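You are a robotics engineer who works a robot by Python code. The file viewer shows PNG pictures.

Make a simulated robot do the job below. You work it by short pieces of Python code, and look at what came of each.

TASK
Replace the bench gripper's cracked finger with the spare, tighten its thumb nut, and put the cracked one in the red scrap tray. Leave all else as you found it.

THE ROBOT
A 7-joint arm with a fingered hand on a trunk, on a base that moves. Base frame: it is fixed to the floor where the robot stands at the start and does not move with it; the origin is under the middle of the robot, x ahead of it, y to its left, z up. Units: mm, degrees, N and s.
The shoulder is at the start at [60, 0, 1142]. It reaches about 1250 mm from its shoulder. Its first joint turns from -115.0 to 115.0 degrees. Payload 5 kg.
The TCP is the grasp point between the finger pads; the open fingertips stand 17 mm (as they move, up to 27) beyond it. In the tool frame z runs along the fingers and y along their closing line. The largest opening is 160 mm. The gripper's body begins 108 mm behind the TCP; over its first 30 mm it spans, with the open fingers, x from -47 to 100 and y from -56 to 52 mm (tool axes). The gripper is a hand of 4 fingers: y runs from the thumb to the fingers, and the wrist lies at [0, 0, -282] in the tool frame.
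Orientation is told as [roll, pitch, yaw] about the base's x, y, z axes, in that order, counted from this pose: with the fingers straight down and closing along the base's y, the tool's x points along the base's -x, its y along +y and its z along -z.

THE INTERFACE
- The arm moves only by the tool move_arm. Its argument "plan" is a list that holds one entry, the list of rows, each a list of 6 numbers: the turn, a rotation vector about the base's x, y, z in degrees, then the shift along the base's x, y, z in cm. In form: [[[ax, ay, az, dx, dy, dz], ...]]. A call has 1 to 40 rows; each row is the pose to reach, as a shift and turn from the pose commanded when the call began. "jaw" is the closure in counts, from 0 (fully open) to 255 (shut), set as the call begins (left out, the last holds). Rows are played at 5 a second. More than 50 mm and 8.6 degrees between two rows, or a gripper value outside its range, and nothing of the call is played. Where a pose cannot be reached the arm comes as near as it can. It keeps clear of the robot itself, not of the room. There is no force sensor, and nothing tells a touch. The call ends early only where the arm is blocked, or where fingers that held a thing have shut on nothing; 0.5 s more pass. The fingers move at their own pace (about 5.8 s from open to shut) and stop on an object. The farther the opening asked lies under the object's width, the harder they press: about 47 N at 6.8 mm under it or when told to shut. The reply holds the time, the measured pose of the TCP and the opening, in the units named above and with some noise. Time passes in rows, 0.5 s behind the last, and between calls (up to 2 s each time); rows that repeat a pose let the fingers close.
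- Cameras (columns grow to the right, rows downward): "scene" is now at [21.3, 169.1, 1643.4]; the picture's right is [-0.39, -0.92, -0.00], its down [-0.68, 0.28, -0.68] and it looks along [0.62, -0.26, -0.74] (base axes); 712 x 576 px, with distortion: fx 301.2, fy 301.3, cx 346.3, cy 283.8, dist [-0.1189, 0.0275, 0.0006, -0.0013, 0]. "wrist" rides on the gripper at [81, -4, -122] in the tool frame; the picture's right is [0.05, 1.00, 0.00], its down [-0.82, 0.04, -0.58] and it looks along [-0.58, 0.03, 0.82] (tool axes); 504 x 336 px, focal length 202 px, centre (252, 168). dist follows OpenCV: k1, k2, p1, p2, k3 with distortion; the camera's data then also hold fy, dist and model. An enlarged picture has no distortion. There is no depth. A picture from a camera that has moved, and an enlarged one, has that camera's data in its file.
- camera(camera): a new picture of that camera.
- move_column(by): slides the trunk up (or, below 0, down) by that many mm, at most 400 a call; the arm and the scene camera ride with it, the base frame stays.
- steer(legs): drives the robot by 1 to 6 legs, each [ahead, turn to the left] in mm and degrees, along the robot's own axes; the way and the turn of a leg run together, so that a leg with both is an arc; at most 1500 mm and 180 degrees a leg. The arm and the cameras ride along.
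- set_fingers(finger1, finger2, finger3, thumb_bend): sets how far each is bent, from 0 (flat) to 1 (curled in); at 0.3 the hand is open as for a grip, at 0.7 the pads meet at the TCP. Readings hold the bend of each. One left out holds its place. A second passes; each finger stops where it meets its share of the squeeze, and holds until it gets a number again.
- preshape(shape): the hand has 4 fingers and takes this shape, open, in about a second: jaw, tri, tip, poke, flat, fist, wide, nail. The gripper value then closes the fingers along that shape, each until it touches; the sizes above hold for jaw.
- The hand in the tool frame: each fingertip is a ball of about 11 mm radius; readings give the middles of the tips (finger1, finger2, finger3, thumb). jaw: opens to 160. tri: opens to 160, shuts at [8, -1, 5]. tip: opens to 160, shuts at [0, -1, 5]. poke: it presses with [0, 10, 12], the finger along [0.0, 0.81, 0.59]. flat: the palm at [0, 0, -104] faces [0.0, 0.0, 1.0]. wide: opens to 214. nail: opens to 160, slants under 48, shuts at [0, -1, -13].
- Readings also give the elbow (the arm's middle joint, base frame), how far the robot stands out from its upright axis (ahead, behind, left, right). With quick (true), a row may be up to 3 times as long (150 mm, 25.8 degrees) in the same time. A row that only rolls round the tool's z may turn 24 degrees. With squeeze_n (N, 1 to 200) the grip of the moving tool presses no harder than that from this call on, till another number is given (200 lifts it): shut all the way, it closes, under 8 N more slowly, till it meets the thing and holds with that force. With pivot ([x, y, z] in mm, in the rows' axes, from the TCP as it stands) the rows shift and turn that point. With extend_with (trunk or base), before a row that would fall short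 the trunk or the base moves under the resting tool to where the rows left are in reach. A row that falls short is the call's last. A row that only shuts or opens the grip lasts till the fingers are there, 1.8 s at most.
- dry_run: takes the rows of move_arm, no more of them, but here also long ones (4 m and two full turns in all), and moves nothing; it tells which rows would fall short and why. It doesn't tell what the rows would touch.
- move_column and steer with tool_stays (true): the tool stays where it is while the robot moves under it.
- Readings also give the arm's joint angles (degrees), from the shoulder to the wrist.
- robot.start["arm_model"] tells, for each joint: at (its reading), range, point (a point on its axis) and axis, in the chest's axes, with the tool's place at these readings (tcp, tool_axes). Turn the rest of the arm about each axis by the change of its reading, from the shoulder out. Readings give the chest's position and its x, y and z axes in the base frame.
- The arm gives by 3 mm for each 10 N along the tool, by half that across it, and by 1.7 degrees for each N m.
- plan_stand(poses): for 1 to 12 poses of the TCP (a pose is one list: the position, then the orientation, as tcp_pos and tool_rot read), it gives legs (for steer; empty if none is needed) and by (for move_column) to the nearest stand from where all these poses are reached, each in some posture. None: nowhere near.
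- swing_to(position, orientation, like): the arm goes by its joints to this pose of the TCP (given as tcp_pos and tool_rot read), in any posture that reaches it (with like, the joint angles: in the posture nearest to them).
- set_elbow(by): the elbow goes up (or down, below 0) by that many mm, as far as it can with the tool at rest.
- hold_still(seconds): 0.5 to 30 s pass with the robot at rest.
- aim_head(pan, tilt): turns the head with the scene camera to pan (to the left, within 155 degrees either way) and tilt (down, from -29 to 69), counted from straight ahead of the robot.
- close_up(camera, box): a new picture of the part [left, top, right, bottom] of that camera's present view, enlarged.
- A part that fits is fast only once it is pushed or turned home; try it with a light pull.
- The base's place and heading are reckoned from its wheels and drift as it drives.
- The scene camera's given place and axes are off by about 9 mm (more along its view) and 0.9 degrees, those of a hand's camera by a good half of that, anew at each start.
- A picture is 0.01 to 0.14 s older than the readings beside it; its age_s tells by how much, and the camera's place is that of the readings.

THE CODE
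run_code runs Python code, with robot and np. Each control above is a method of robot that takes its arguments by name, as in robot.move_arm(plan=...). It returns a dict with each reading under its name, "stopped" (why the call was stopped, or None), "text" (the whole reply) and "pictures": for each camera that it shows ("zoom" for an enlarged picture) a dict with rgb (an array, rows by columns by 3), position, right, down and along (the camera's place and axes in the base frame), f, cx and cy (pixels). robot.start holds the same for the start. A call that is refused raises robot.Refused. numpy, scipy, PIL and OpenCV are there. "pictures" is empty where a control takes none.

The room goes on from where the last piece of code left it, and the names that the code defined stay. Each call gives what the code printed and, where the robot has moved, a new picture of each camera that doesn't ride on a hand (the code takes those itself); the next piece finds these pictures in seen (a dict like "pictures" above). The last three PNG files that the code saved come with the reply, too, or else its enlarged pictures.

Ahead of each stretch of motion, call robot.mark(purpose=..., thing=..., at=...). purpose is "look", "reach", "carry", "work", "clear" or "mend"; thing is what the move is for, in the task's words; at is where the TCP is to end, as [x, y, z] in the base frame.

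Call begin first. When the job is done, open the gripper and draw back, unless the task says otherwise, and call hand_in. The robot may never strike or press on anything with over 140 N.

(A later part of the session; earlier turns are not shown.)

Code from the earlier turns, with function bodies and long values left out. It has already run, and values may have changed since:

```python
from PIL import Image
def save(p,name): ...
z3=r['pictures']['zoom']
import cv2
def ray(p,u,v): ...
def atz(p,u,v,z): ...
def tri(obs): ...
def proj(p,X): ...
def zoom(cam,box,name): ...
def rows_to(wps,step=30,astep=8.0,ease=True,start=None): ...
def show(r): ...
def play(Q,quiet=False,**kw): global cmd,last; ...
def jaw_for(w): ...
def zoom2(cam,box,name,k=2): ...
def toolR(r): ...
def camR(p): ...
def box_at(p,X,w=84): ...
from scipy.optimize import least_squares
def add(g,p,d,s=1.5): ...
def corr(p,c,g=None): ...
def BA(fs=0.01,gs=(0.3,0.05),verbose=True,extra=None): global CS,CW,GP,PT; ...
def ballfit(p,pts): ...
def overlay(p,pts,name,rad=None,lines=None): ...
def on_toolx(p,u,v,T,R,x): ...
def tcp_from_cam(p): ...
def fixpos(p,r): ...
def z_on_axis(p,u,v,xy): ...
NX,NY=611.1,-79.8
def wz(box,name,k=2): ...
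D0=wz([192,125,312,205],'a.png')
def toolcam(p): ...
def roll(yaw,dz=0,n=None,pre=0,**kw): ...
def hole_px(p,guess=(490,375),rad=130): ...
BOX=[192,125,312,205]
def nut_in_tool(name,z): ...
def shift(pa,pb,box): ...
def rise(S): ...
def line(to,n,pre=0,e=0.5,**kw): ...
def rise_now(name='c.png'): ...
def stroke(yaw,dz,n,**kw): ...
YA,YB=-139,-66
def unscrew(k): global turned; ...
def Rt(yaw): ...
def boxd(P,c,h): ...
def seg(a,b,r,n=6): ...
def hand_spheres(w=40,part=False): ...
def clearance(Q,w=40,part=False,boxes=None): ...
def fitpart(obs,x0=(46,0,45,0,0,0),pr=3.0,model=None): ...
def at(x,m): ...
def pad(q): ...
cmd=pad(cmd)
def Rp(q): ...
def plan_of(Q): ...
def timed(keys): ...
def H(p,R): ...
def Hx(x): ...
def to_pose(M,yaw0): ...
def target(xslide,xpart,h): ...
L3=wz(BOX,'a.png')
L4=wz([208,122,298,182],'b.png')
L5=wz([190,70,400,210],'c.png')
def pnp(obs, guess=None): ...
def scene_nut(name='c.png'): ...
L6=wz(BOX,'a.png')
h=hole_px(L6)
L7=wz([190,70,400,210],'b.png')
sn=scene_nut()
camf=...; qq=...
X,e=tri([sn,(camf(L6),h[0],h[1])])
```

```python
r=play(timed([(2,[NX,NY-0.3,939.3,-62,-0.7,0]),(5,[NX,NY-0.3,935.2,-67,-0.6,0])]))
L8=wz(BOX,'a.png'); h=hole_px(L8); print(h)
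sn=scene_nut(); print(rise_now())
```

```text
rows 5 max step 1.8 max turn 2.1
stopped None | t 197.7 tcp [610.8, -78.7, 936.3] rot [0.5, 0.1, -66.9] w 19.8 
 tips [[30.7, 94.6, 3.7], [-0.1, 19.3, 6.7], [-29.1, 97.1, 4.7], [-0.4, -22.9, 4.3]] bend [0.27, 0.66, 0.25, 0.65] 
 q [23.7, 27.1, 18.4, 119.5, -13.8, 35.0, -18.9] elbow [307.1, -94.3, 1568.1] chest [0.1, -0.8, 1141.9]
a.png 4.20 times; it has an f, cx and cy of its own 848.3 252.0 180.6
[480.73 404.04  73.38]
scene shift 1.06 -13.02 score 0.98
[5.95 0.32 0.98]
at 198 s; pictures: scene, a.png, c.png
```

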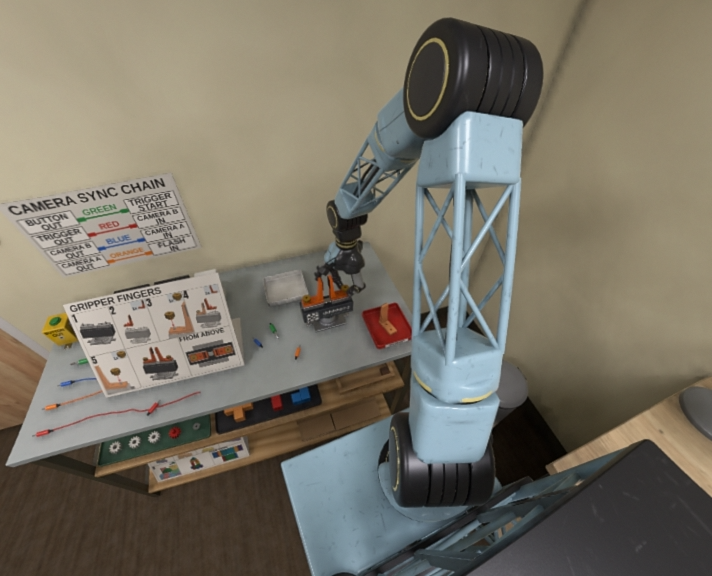

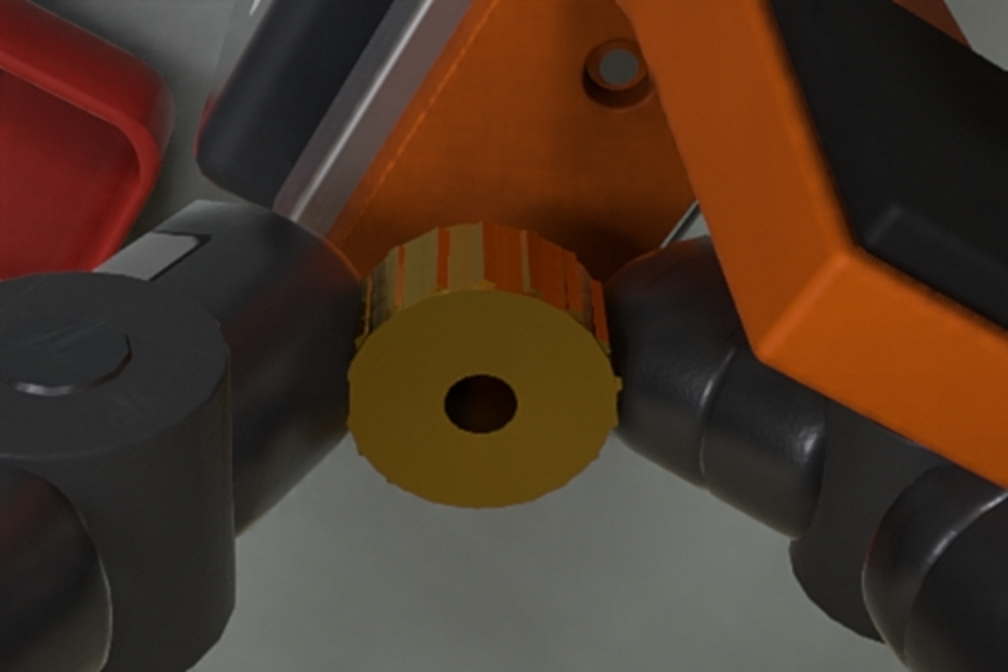

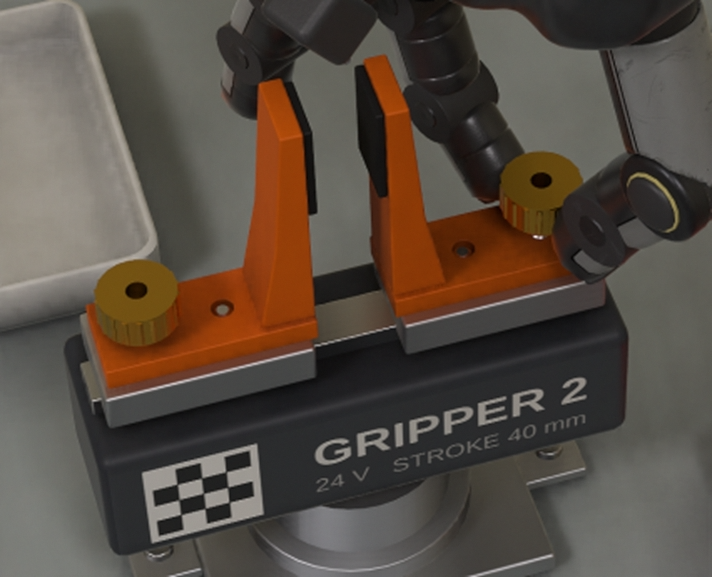

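```python
robot.mark(purpose='work',thing='thumb nut (screw on and tighten)',at=[NX,NY,933])
r=play(timed([(3,[NX,NY-0.2,934.6,-82,-0.4,0]),(9,[NX,NY-0.2,934.4,-126,-0.2,0]),(12,[NX,NY-0.2,934.4,-138,0,0])]))
L9=wz(BOX,'a.png'); h=hole_px(L9); print(h)
print(rise_now())
```

```text
rows 12 max step 0.3 max turn 8.3
stopped None | t 200.3 tcp [610.5, -79.4, 935.5] rot [0.1, 0.0, -137.8] w 19.4 
 tips [[30.7, 94.6, 3.7], [-0.1, 19.3, 6.7], [-29.1, 97.1, 4.7], [-0.4, -22.9, 4.3]] bend [0.27, 0.66, 0.25, 0.65] 
 q [7.9, 26.2, -0.4, 119.2, 0.3, 34.6, 39.4] elbow [319.2, -36.4, 1570.7] chest [-0.0, -0.7, 1141.8]
a.png 4.20 times; it has an f, cx and cy of its own 848.3 252.0 180.6
[479.79 402.82  73.06]
[4.78 0.03 0.97]
at 200 s; pictures: scene, a.png, c.png
```

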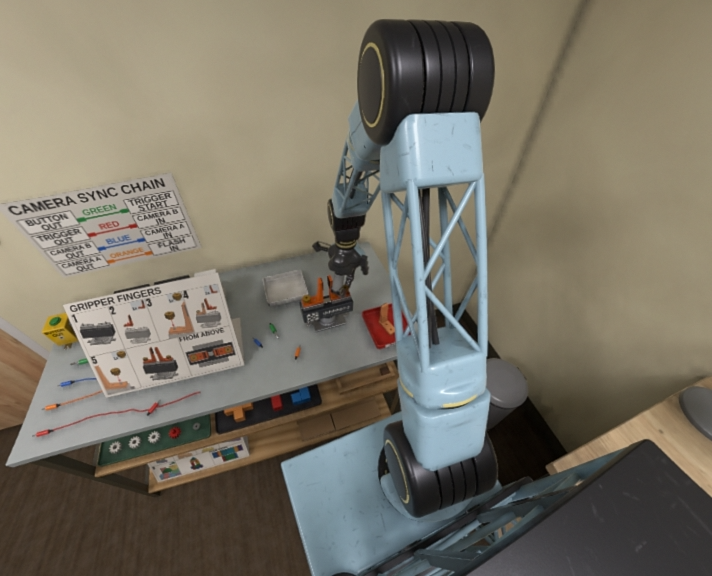

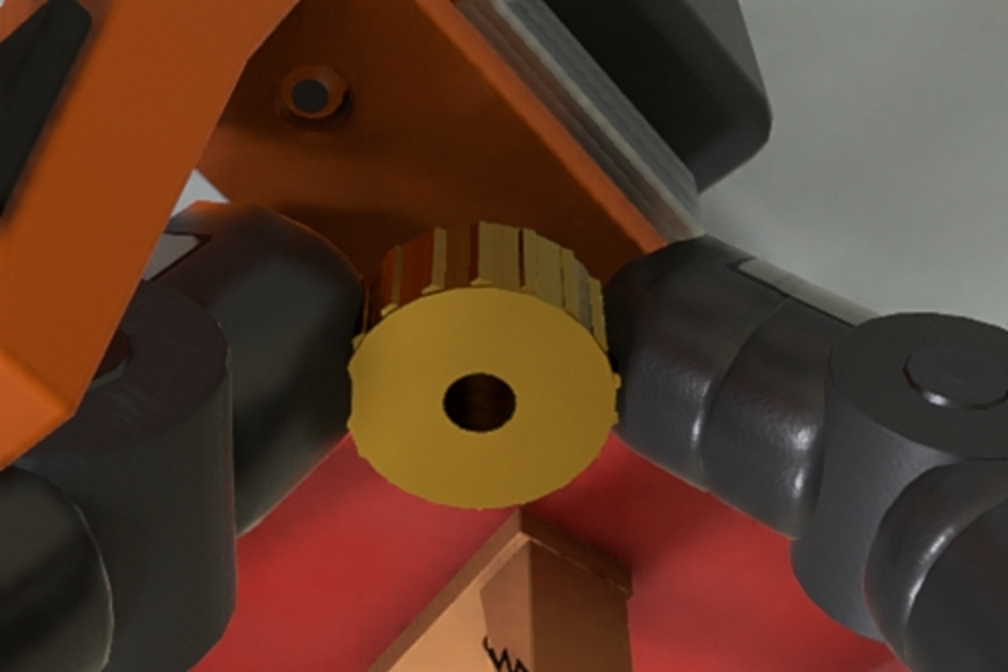

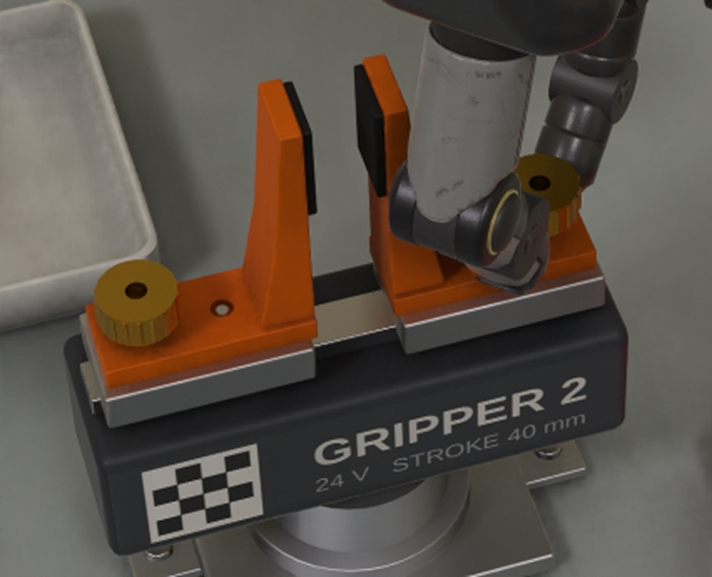

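```python
def stroke(yaw,dz,n,**kw):
    s=np.sign(yaw-cmd[3]); a=cmd+pad([0,0,dz,8*s])
    Q=[cmd.copy(),a]+[a+pad([0,0,0,yaw-a[3]])*(i+1)/n for i in range(n)]
    return play(Q,quiet=True,**kw)
hgt=4.78
def screw(k,until=0.45):
    global hgt
    for i in range(k):
        if hgt<until: print('near seat'); return
        yb=-56 if hgt>3.4 else -62 if hgt>1.7 else -66
        r=stroke(yb,933.0+hgt-cmd[2],4,jaw=jaw_for(34))
        if r['stopped']: return
        r=stroke(YA,-0.25,4,jaw=255,squeeze_n=12)
        if r['stopped']: return
        h=rise_now(); p=wz(BOX,'b.png'); hp=hole_px(p); exp=hgt-(yb-YA)/360
        print('expect',round(exp,2),'rise',h,'hole',hp,'w',r['grip_width'],r['tcp_pos'],r['tool_rot'],'t',r['t'])
        hgt=0.7*exp+0.3*h[0]
        if abs(h[0]-exp)>0.2 or h[2]<0.8 or hp is None or abs(hp[1]-384)>20: print('change'); return
screw(6)
```

```text
b.png 4.20 times; it has an f, cx and cy of its own 848.3 252.0 180.6
expect 4.55 rise [4.78 0.27 0.91] hole [483.05 386.76  72.32] w 19.4 [611.2, -79.0, 937.5] [-0.2, 0.1, -139.3] t 205.6
change
at 206 s; pictures: scene, c.png, b.png
```

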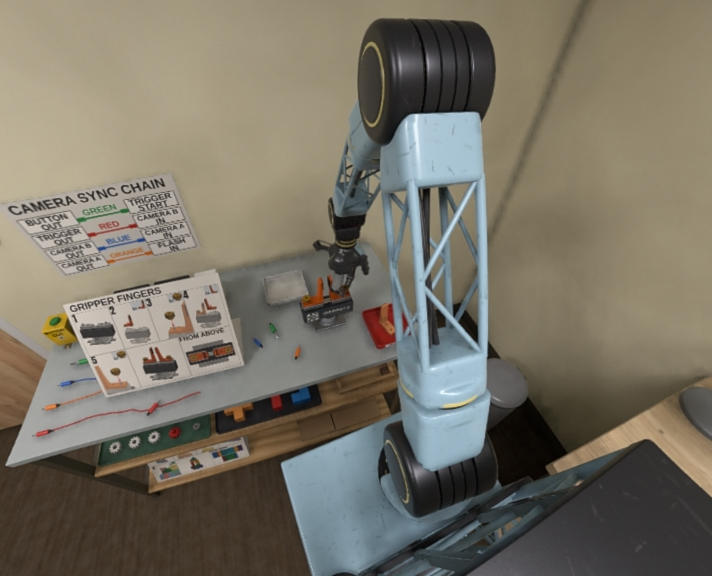

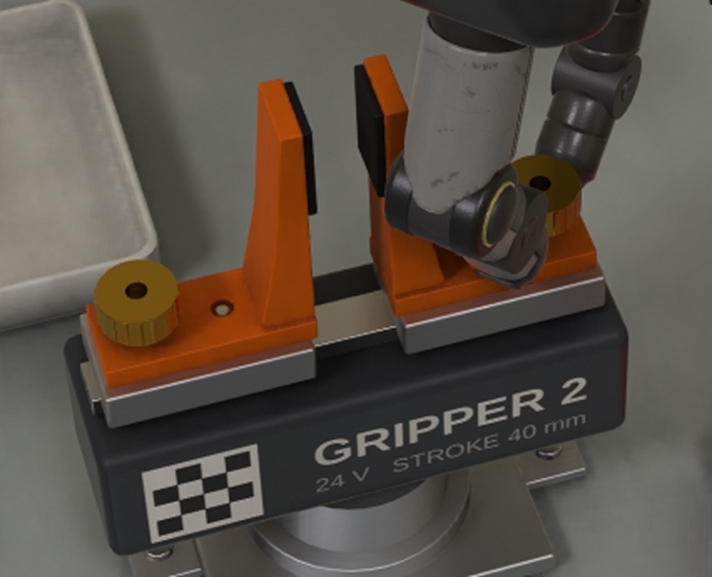

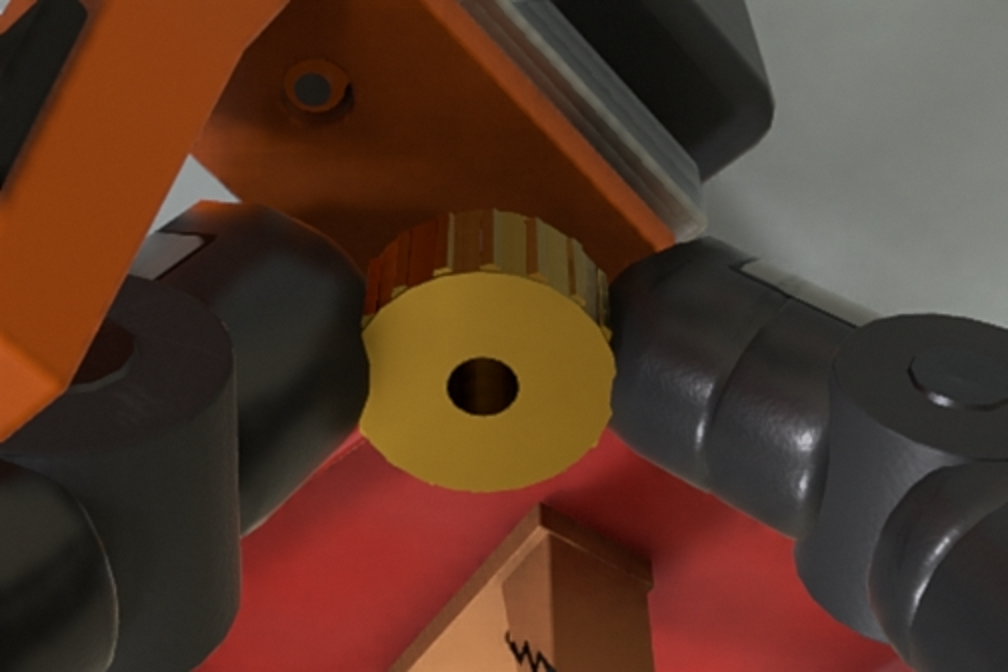

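```python
hgt=4.55
def screw(k,until=0.45):
    global hgt
    for i in range(k):
        yb=-56 if hgt>3.4 else -62 if hgt>1.7 else -66
        if cmd[3]<-100:
            r=stroke(yb,933.0+hgt-cmd[2],4,jaw=jaw_for(34))
            if r['stopped']: return
        h=rise_now(); print('expect',round(hgt,2),'rise',h)
        bad=abs(h[0]-hgt)>0.22 or h[2]<0.8
        hgt=0.5*hgt+0.5*h[0]
        if bad: print('change'); return
        if hgt<until: print('near seat'); return
        y0=cmd[3]; r=stroke(YA,-0.4,4,jaw=255,squeeze_n=12); hgt-=(y0-YA)/360
        if r['stopped']: return
        p=wz(BOX,'b.png'); hp=hole_px(p)
        print('   hole',hp,'w',r['grip_width'],r['tcp_pos'],r['tool_rot'],'t',r['t'])
        if hp is None or abs(hp[1]-384)>20: print('drift'); return
screw(6)
```

```text
expect 4.55 rise [4.6  0.04 0.99]
b.png 4.20 times; it has an f, cx and cy of its own 848.3 252.0 180.6
   hole [485.44 380.22  71.76] w 18.8 [610.7, -80.3, 937.8] [-0.1, -0.1, -139.5] t 210.7
expect 4.34 rise [4.32 0.12 0.98]
b.png 4.20 times; it has an f, cx and cy of its own 848.3 252.0 180.6
   hole [478.5  383.61  71.78] w 19.5 [611.7, -79.0, 938.1] [-0.1, 0.0, -139.3] t 215.9
expect 4.1 rise [4.12 0.09 0.99]
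b.png 4.20 times; it has an f, cx and cy of its own 848.3 252.0 180.6
   hole [479.51 388.97  72.15] w 17.7 [612.0, -79.1, 937.2] [-0.2, -0.1, -139.2] t 221.1
expect 3.88 rise [3.97 0.07 0.98]
b.png 4.20 times; it has an f, cx and cy of its own 848.3 252.0 180.6
   hole [483.44 381.5   72.08] w 17.5 [611.5, -79.1, 937.4] [-0.2, 0.1, -139.0] t 226.6
expect 3.7 rise [3.73 0.11 0.98]
b.png 4.20 times; it has an f, cx and cy of its own 848.3 252.0 180.6
   hole [487.54 384.08  72.01] w 20.7 [610.2, -78.8, 936.2] [-0.1, 0.1, -139.2] t 231.9
expect 3.48 rise [3.36 0.01 0.99]
b.png 4.20 times; it has an f, cx and cy of its own 848.3 252.0 180.6
   hole [481.57 378.78  72.03] w 20.0 [611.1, -79.7, 935.8] [-0.1, 0.1, -139.6] t 237.1
at 237 s; pictures: scene, c.png, b.png
```

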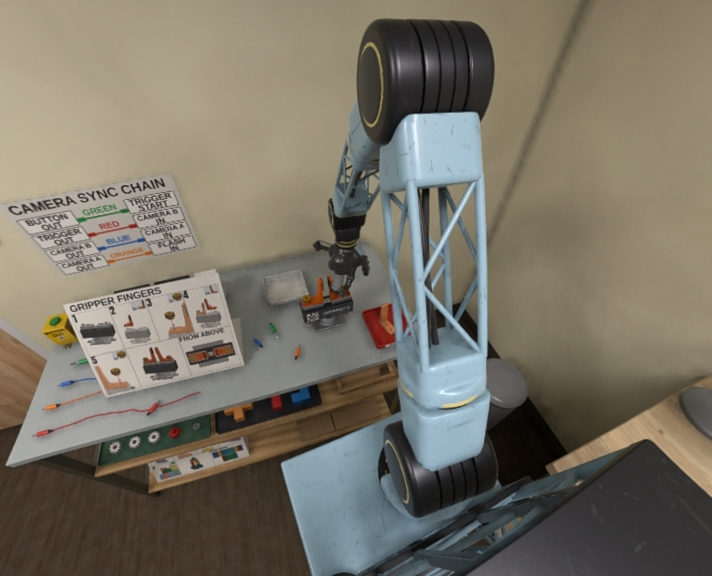

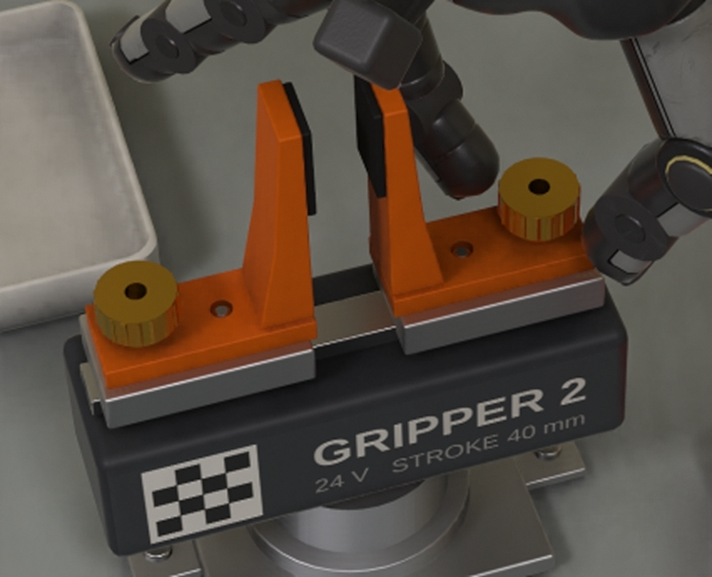

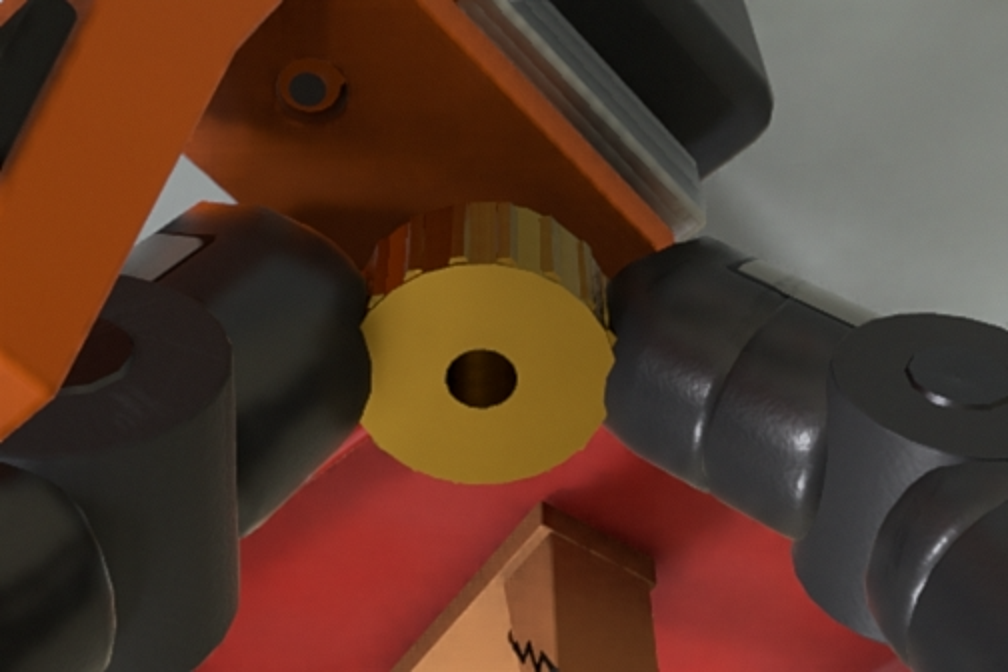

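```python
screw(16,until=0.33)
```

```text
expect 3.19 rise [3.19 0.01 0.99]
b.png 4.20 times; it has an f, cx and cy of its own 848.3 252.0 180.6
   hole [480.9  382.13  72.2 ] w 20.1 [610.8, -80.5, 936.0] [0.0, 0.2, -139.2] t 242.1
expect 2.98 rise [2.97 0.06 0.98]
b.png 4.20 times; it has an f, cx and cy of its own 848.3 252.0 180.6
   hole [479.74 387.91  72.  ] w 20.6 [612.1, -79.9, 934.9] [0.0, 0.1, -139.4] t 247.5
expect 2.76 rise [2.81 0.05 0.98]
b.png 4.20 times; it has an f, cx and cy of its own 848.3 252.0 180.6
   hole [475.72 383.24  72.42] w 19.8 [610.5, -79.2, 934.1] [-0.1, 0.0, -139.1] t 252.5
expect 2.57 rise [ 2.5  -0.06  0.99]
b.png 4.20 times; it has an f, cx and cy of its own 848.3 252.0 180.6
   hole [478.81 383.72  71.65] w 19.1 [611.9, -79.2, 934.9] [0.1, 0.1, -139.5] t 257.4
expect 2.32 rise [ 2.4  -0.01  0.99]
b.png 4.20 times; it has an f, cx and cy of its own 848.3 252.0 180.6
   hole [481.9  385.66  72.08] w 20.9 [610.8, -78.7, 935.0] [-0.3, 0.2, -139.2] t 262.6
expect 2.14 rise [2.23 0.05 0.98]
b.png 4.20 times; it has an f, cx and cy of its own 848.3 252.0 180.6
   hole [481.13 379.91  72.16] w 21.1 [611.9, -79.8, 934.5] [-0.3, 0.1, -139.3] t 267.6
expect 1.97 rise [1.97 0.01 0.99]
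b.png 4.20 times; it has an f, cx and cy of its own 848.3 252.0 180.6
   hole [477.42 387.55  72.12] w 21.6 [610.9, -78.1, 934.4] [-0.2, 0.0, -139.4] t 272.5
expect 1.76 rise [1.83 0.05 0.99]
b.png 4.20 times; it has an f, cx and cy of its own 848.3 252.0 180.6
   hole [480.   377.59  72.02] w 21.0 [610.6, -80.1, 934.5] [0.0, 0.0, -139.5] t 277.5
expect 1.58 rise [1.61 0.08 0.98]
b.png 4.20 times; it has an f, cx and cy of its own 848.3 252.0 180.6
   hole [483.95 380.87  71.64] w 21.3 [611.4, -79.6, 934.3] [-0.1, -0.1, -139.2] t 282.5
expect 1.39 rise [1.4  0.04 0.98]
b.png 4.20 times; it has an f, cx and cy of its own 848.3 252.0 180.6
   hole [486.79 375.28  72.29] w 19.3 [610.6, -78.2, 934.3] [0.2, -0.1, -139.2] t 287.5
expect 1.19 rise [1.17 0.12 0.98]
b.png 4.20 times; it has an f, cx and cy of its own 848.3 252.0 180.6
   hole [483.59 368.3   72.56] w 21.1 [609.7, -80.9, 933.7] [0.0, -0.1, -139.2] t 292.4
expect 0.98 rise [0.93 0.02 0.99]
b.png 4.20 times; it has an f, cx and cy of its own 848.3 252.0 180.6
   hole [488.57 372.24  72.2 ] w 20.2 [609.4, -80.4, 933.7] [0.0, 0.2, -139.2] t 297.4
expect 0.75 rise [0.67 0.   0.98]
b.png 4.20 times; it has an f, cx and cy of its own 848.3 252.0 180.6
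   hole [482.47 372.14  72.14] w 19.4 [610.9, -80.0, 933.8] [0.0, 0.0, -138.9] t 302.5
expect 0.51 rise [ 0.59 -0.03  0.99]
b.png 4.20 times; it has an f, cx and cy of its own 848.3 252.0 180.6
   hole [482.   375.65  72.13] w 20.9 [610.0, -80.7, 933.5] [0.1, 0.2, -139.2] t 307.3
expect 0.35 rise [0.45 0.01 0.98]
b.png 4.20 times; it has an f, cx and cy of its own 848.3 252.0 180.6
   hole [481.9  375.6   71.75] w 21.0 [610.9, -81.2, 933.2] [0.0, 0.2, -138.9] t 312.1
expect 0.2 rise [0.2  0.03 0.99]
near seat
at 314 s; pictures: scene, b.png, c.png
```

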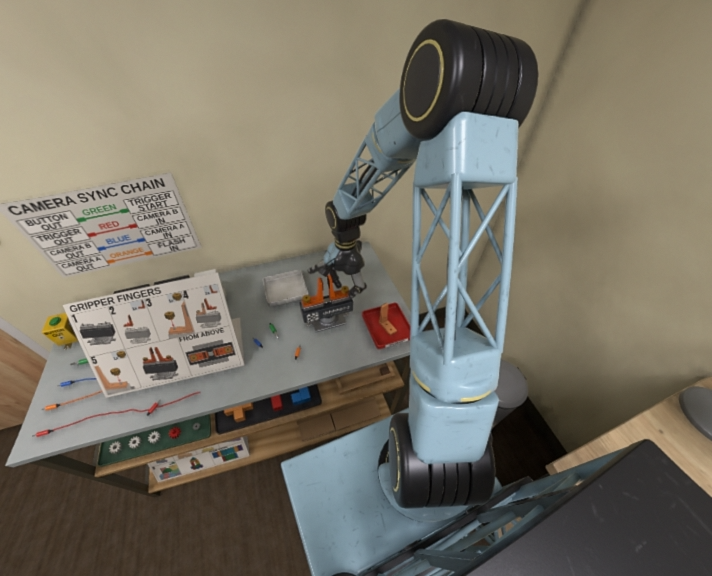

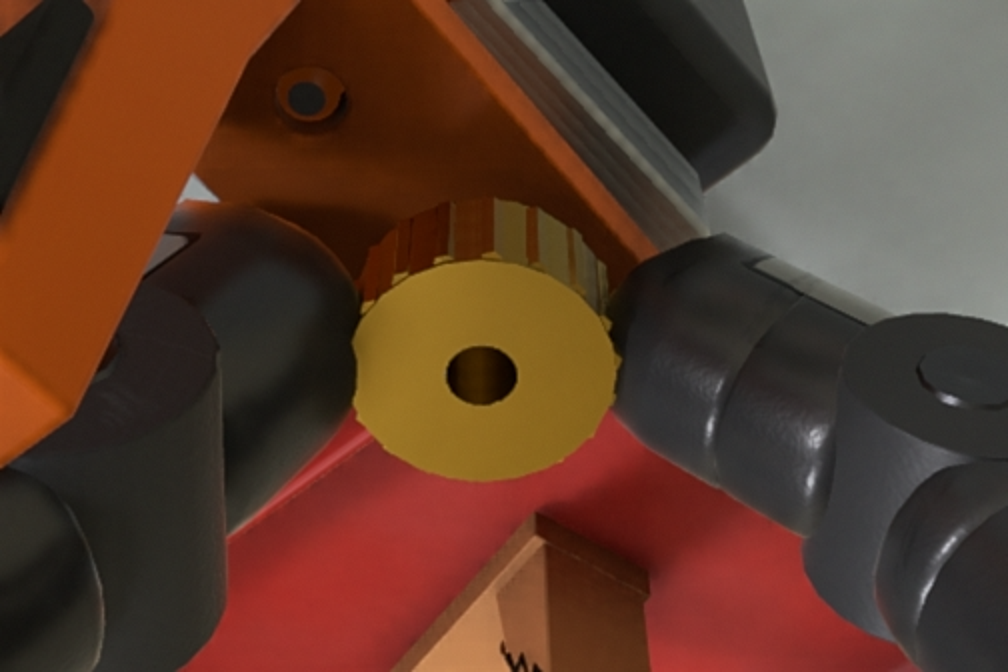

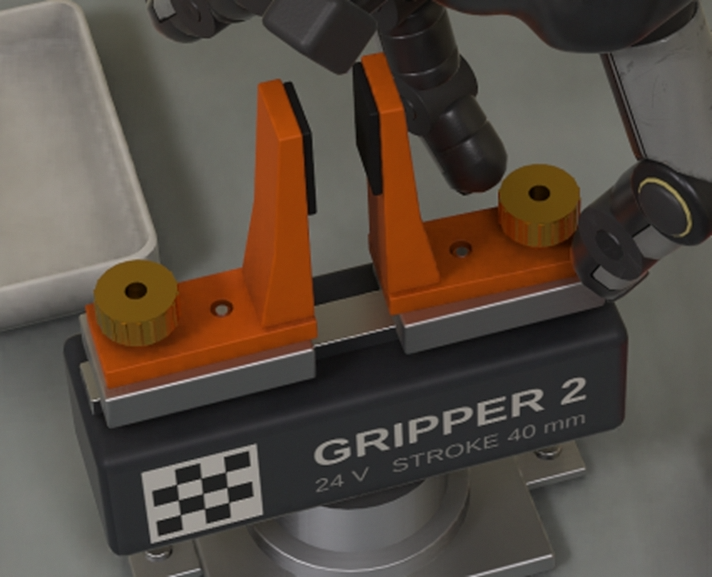

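```python
def topview(p,yaw,z=0.5):
    c=toolcam(p); h=hole_px(p); C=atz(c,h[0],h[1],z)
    th=np.radians(np.arange(-70,70,0.14)); rows=[]
    for rr,zz in [(12.2,k) for k in np.linspace(6,0,60)]+[(k,0) for k in np.linspace(12.2,10.5,30)]:
        rows.append(proj(c,C+np.c_[rr*np.cos(th),rr*np.sin(th),zz+0*th]))
    M=np.array(rows,np.float32)-0.5; im=cv2.remap(p['rgb'],M[...,0],M[...,1],cv2.INTER_CUBIC)
    im=np.clip(im.astype(float)*200/np.percentile(im[...,0],98),0,255).astype(np.uint8)
    for a in range(-60,61,10): cv2.line(im,(int((a+70)/0.14),80 if a%20 else 72),(int((a+70)/0.14),90),(0,0,255),1)
    return im
def strips(L,name): Image.fromarray(np.vstack([topview(p,0) for p in L])).save(name)
M0=wz(BOX,'a.png')
r=stroke(-116,-0.2,4,jaw=255,squeeze_n=30); show(r)
M1=wz(BOX,'a.png'); print(hole_px(M0),hole_px(M1))
strips([D0,M0],'b.png')
print(rise_now())
```

```text
a.png 4.20 times; it has an f, cx and cy of its own 848.3 252.0 180.6
stopped None | t 316.9 tcp [610.9, -79.3, 933.4] rot [0.2, 0.0, -116.0] w 19.3 
 tips [[30.0, 98.9, 2.6], [0.3, 19.5, 5.7], [-30.1, 95.7, 4.1], [-0.2, -20.8, 3.7]] bend [0.23, 0.66, 0.26, 0.65] 
 q [12.0, 26.4, 4.5, 119.4, -3.7, 34.1, 21.3] elbow [314.7, -50.1, 1570.2] chest [0.5, 0.4, 1142.2]
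a.png 4.20 times; it has an f, cx and cy of its own 848.3 252.0 180.6
[481.04 378.7   72.7 ] [553.2  284.19 163.14]
[-9.42 -3.33  0.46]
at 317 s; pictures: scene, a.png, b.png, c.png
```

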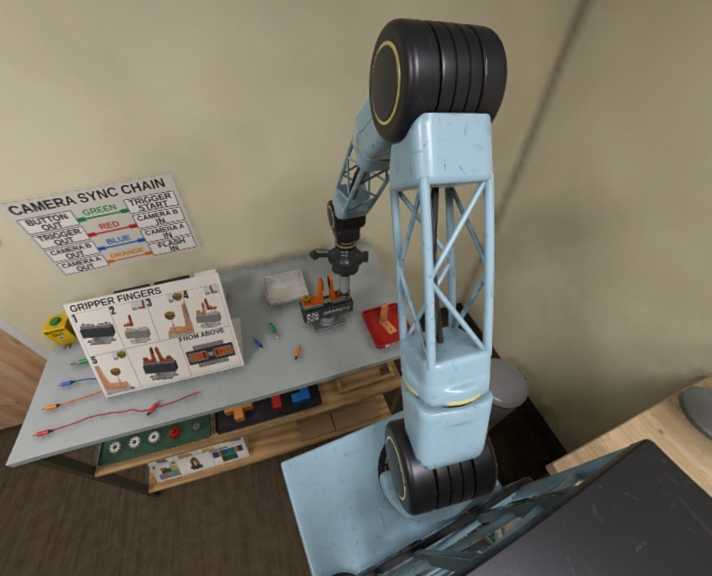

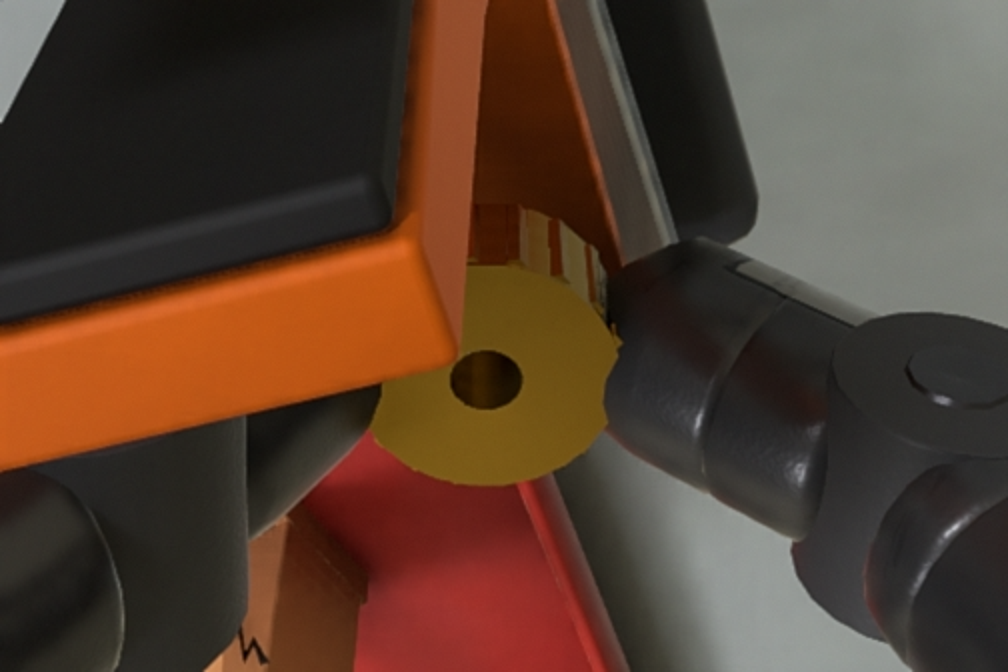

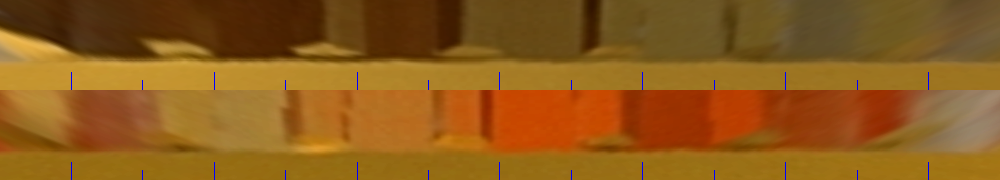

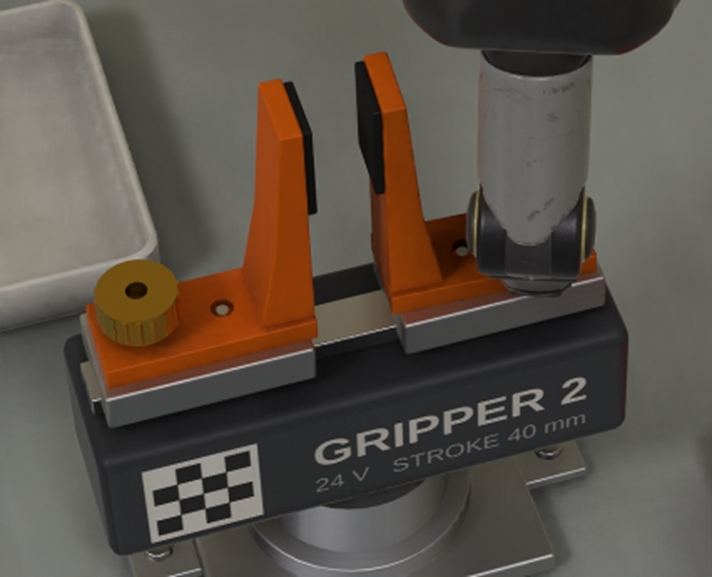

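```python
_hp=hole_px
def hole_px(p,*a): return p['hole'] if 'hole' in p else _hp(p,*a)
M1['hole']=np.array([486.5,380,72])
r=play(timed([(3,cmd+pad([0,0,0,-15]))]))
M2=wz(BOX,'a.png'); print(hole_px(M2))
strips([M0,M1,M2],'b.png')
```

```text
rows 3 max step 0.0 max turn 7.2
stopped None | t 317.8 tcp [613.3, -76.9, 933.2] rot [0.4, 0.5, -129.8] w 18.6 
 tips [[29.7, 96.2, 3.5], [-0.2, 19.8, 5.4], [-30.0, 93.4, 5.5], [0.2, -20.9, 3.7]] bend [0.26, 0.65, 0.27, 0.65] 
 q [9.2, 26.2, 1.2, 119.5, -0.5, 33.8, 32.2] elbow [316.8, -40.4, 1568.6] chest [0.8, 0.9, 1142.2]
a.png 4.20 times; it has an f, cx and cy of its own 848.3 252.0 180.6
[482.82 402.76  71.61]
at 318 s; pictures: scene, a.png, b.png
```

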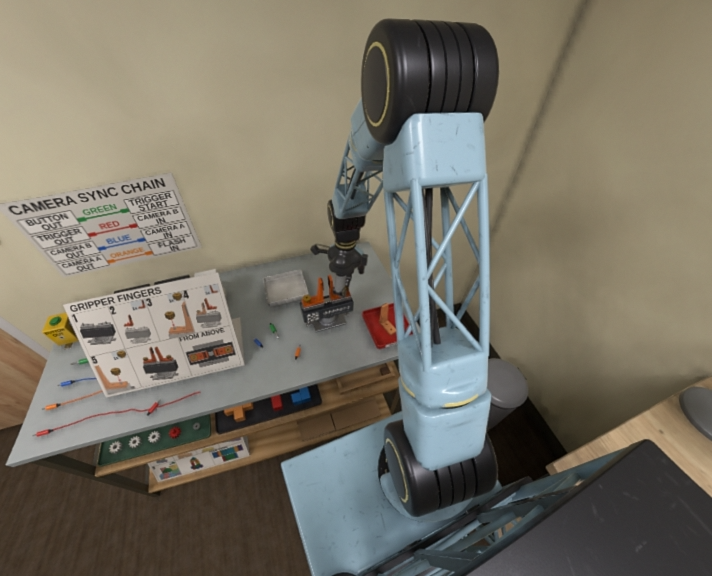

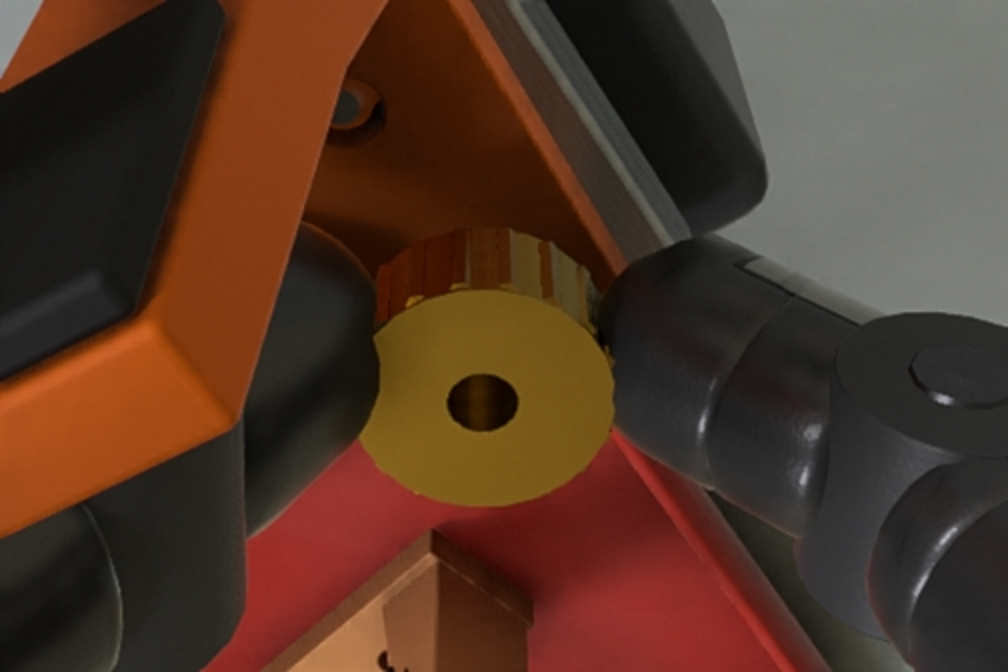

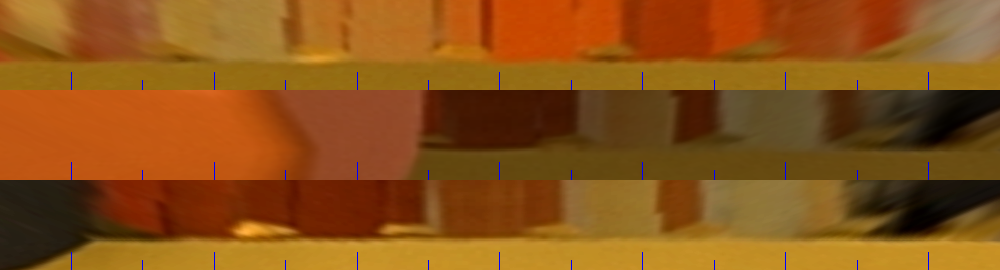

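```python
r=stroke(-66,933.0-cmd[2],3,jaw=jaw_for(34)); show(r)
M3=wz(BOX,'a.png'); print(hole_px(M3),rise_now())
NB=[333,283,353,299]
N3=zoom('scene',NB,'c.png')
r=play([cmd.copy()]+list(timed([(3,cmd+pad([0,0,0,-14]))])),jaw=255,squeeze_n=40)
M4=wz(BOX,'a.png'); print(hole_px(M4))
N4=zoom('scene',NB,'c.png')
strips([M0,M3,M4],'b.png')
Image.fromarray(np.hstack([N3['rgb'],N4['rgb']])).save('c.png')
```

```text
stopped None | t 319.9 tcp [611.1, -79.0, 933.8] rot [0.0, 0.2, -65.6] w 34.7 
 tips [[29.9, 125.0, -15.1], [-0.1, 27.8, 6.7], [-30.5, 124.0, -15.0], [-0.3, -29.7, 3.6]] bend [0.01, 0.61, 0.01, 0.62] 
 q [23.5, 27.5, 18.3, 119.1, -14.2, 35.5, -20.0] elbow [308.7, -94.7, 1566.8] chest [0.8, 0.5, 1142.3]
a.png 4.20 times; it has an f, cx and cy of its own 848.3 252.0 180.6
[481.02 379.15  72.54] [-0.01 -0.01  0.99]
rows 3 max step 0.0 max turn 6.7
stopped None | t 321.9 tcp [610.4, -80.3, 932.3] rot [0.2, -0.1, -80.0] w 19.8 
 tips [[29.6, 100.6, 2.0], [0.4, 18.5, 6.8], [-29.4, 99.9, 2.0], [-0.1, -20.4, 2.7]] bend [0.22, 0.66, 0.22, 0.65] 
 q [20.1, 27.0, 14.2, 119.5, -11.5, 34.6, -7.9] elbow [312.0, -81.3, 1568.0] chest [0.8, 0.8, 1142.3]
a.png 4.20 times; it has an f, cx and cy of its own 848.3 252.0 180.6
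[492.21 384.64  72.48]
at 322 s; pictures: scene, a.png, b.png, c.png
```

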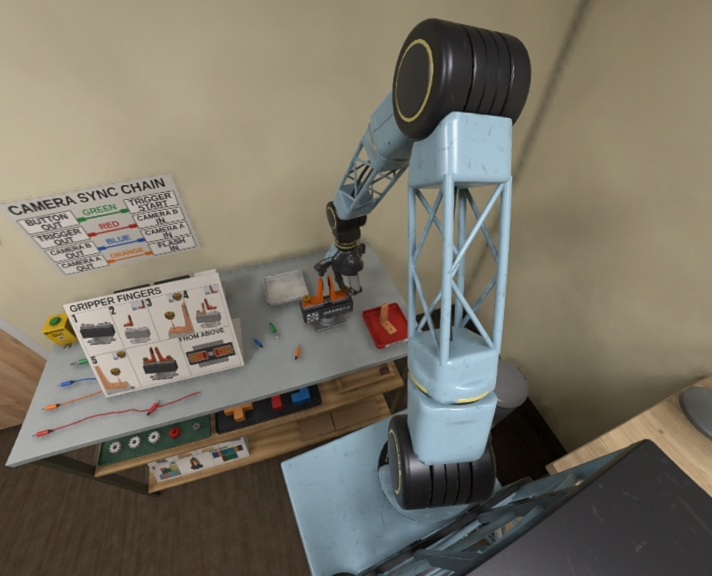

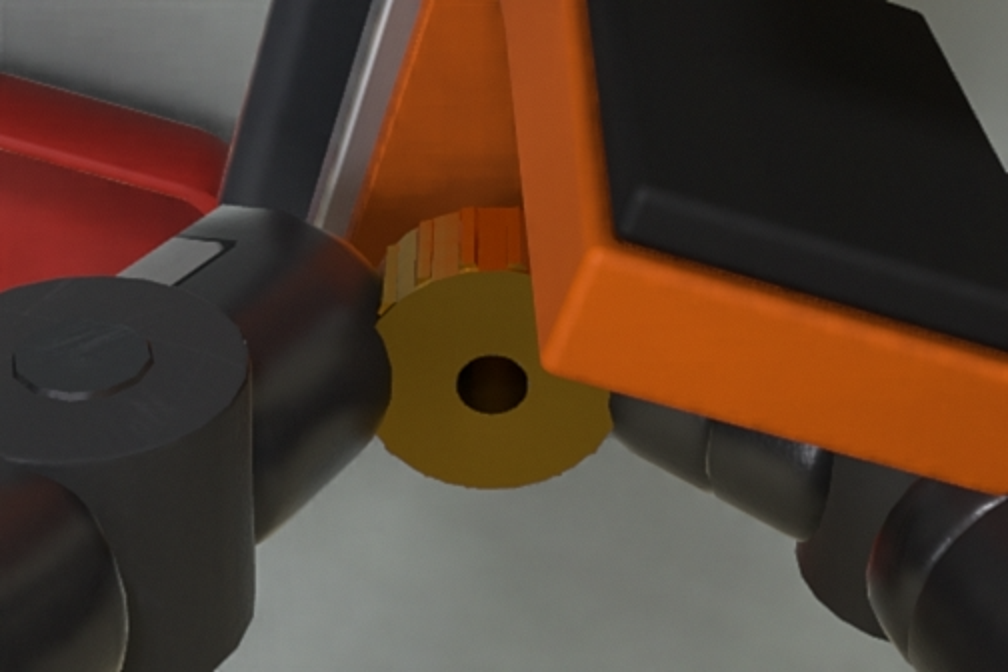

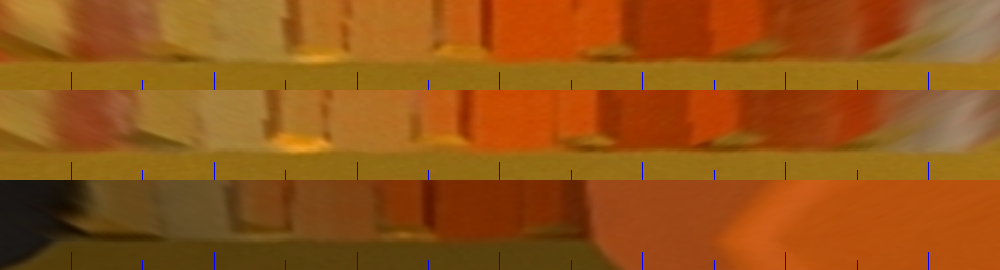

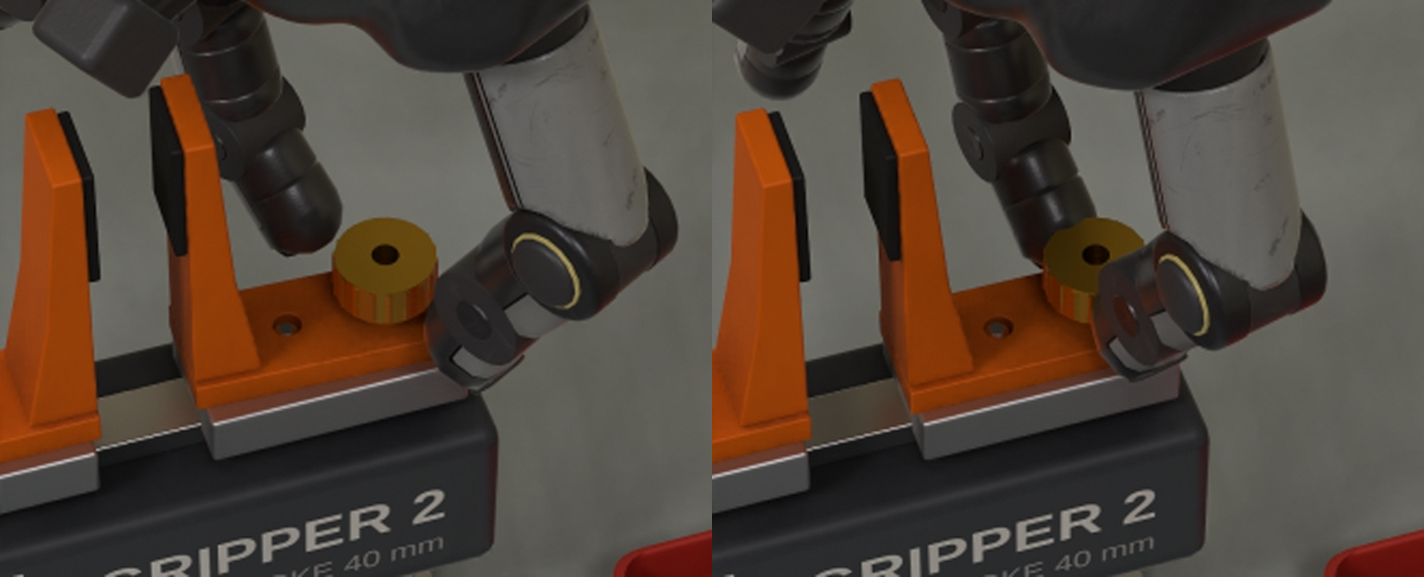

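```python
r=play(timed([(7,cmd+pad([0,0,0,-36]))]))
M5=wz(BOX,'a.png'); print(hole_px(M5))
N5=zoom('scene',NB,'c.png')
```

```text
rows 7 max step 0.0 max turn 7.7
stopped None | t 323.7 tcp [609.9, -79.2, 931.6] rot [0.3, 0.3, -115.4] w 19.9 
 tips [[29.9, 94.2, 4.1], [0.4, 18.5, 6.8], [-29.6, 94.5, 4.2], [-0.1, -20.4, 2.7]] bend [0.26, 0.66, 0.28, 0.65] 
 q [12.8, 26.3, 5.3, 119.7, -3.9, 33.7, 20.6] elbow [315.1, -53.5, 1570.0] chest [0.7, 0.7, 1142.3]
a.png 4.20 times; it has an f, cx and cy of its own 848.3 252.0 180.6
[487.93 383.08  84.18]
at 324 s; pictures: scene, a.png, c.png
```

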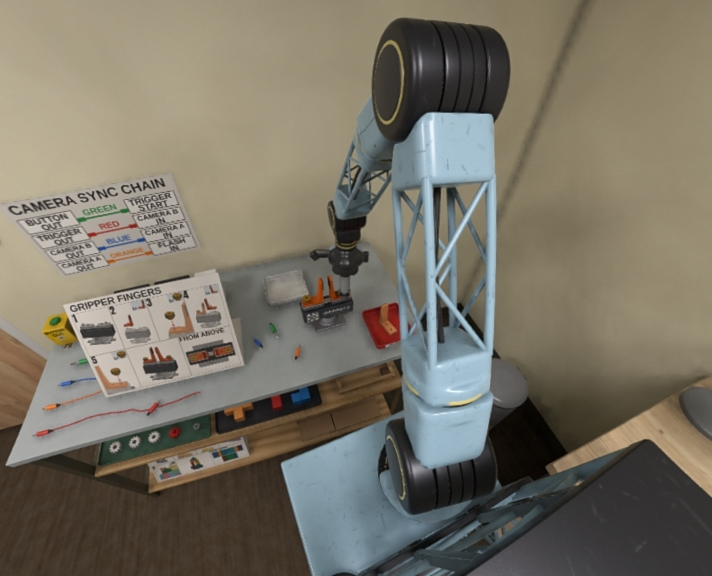

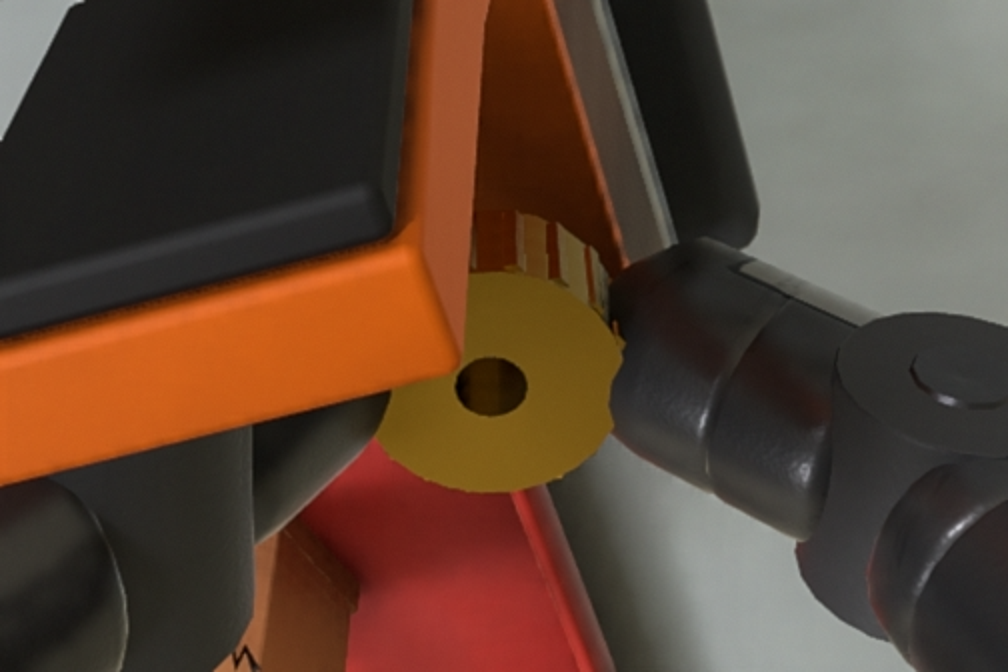

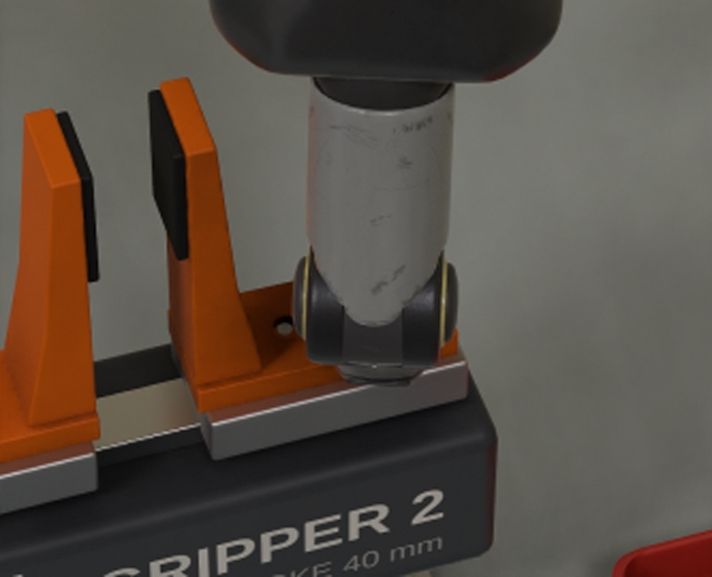

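```python
M5['hole']=np.array([491.5,386.5,72])
strips([M3,M4,M5],'b.png')
Image.fromarray(np.hstack([cv2.resize(np.clip(p['rgb'][190:510,350:650]*1.5,0,255).astype(np.uint8),None,fx=2,fy=2,interpolation=cv2.INTER_CUBIC) for p in (M4,M5)])).save('c.png')
```

```text
at 324 s; pictures: b.png, c.png
```

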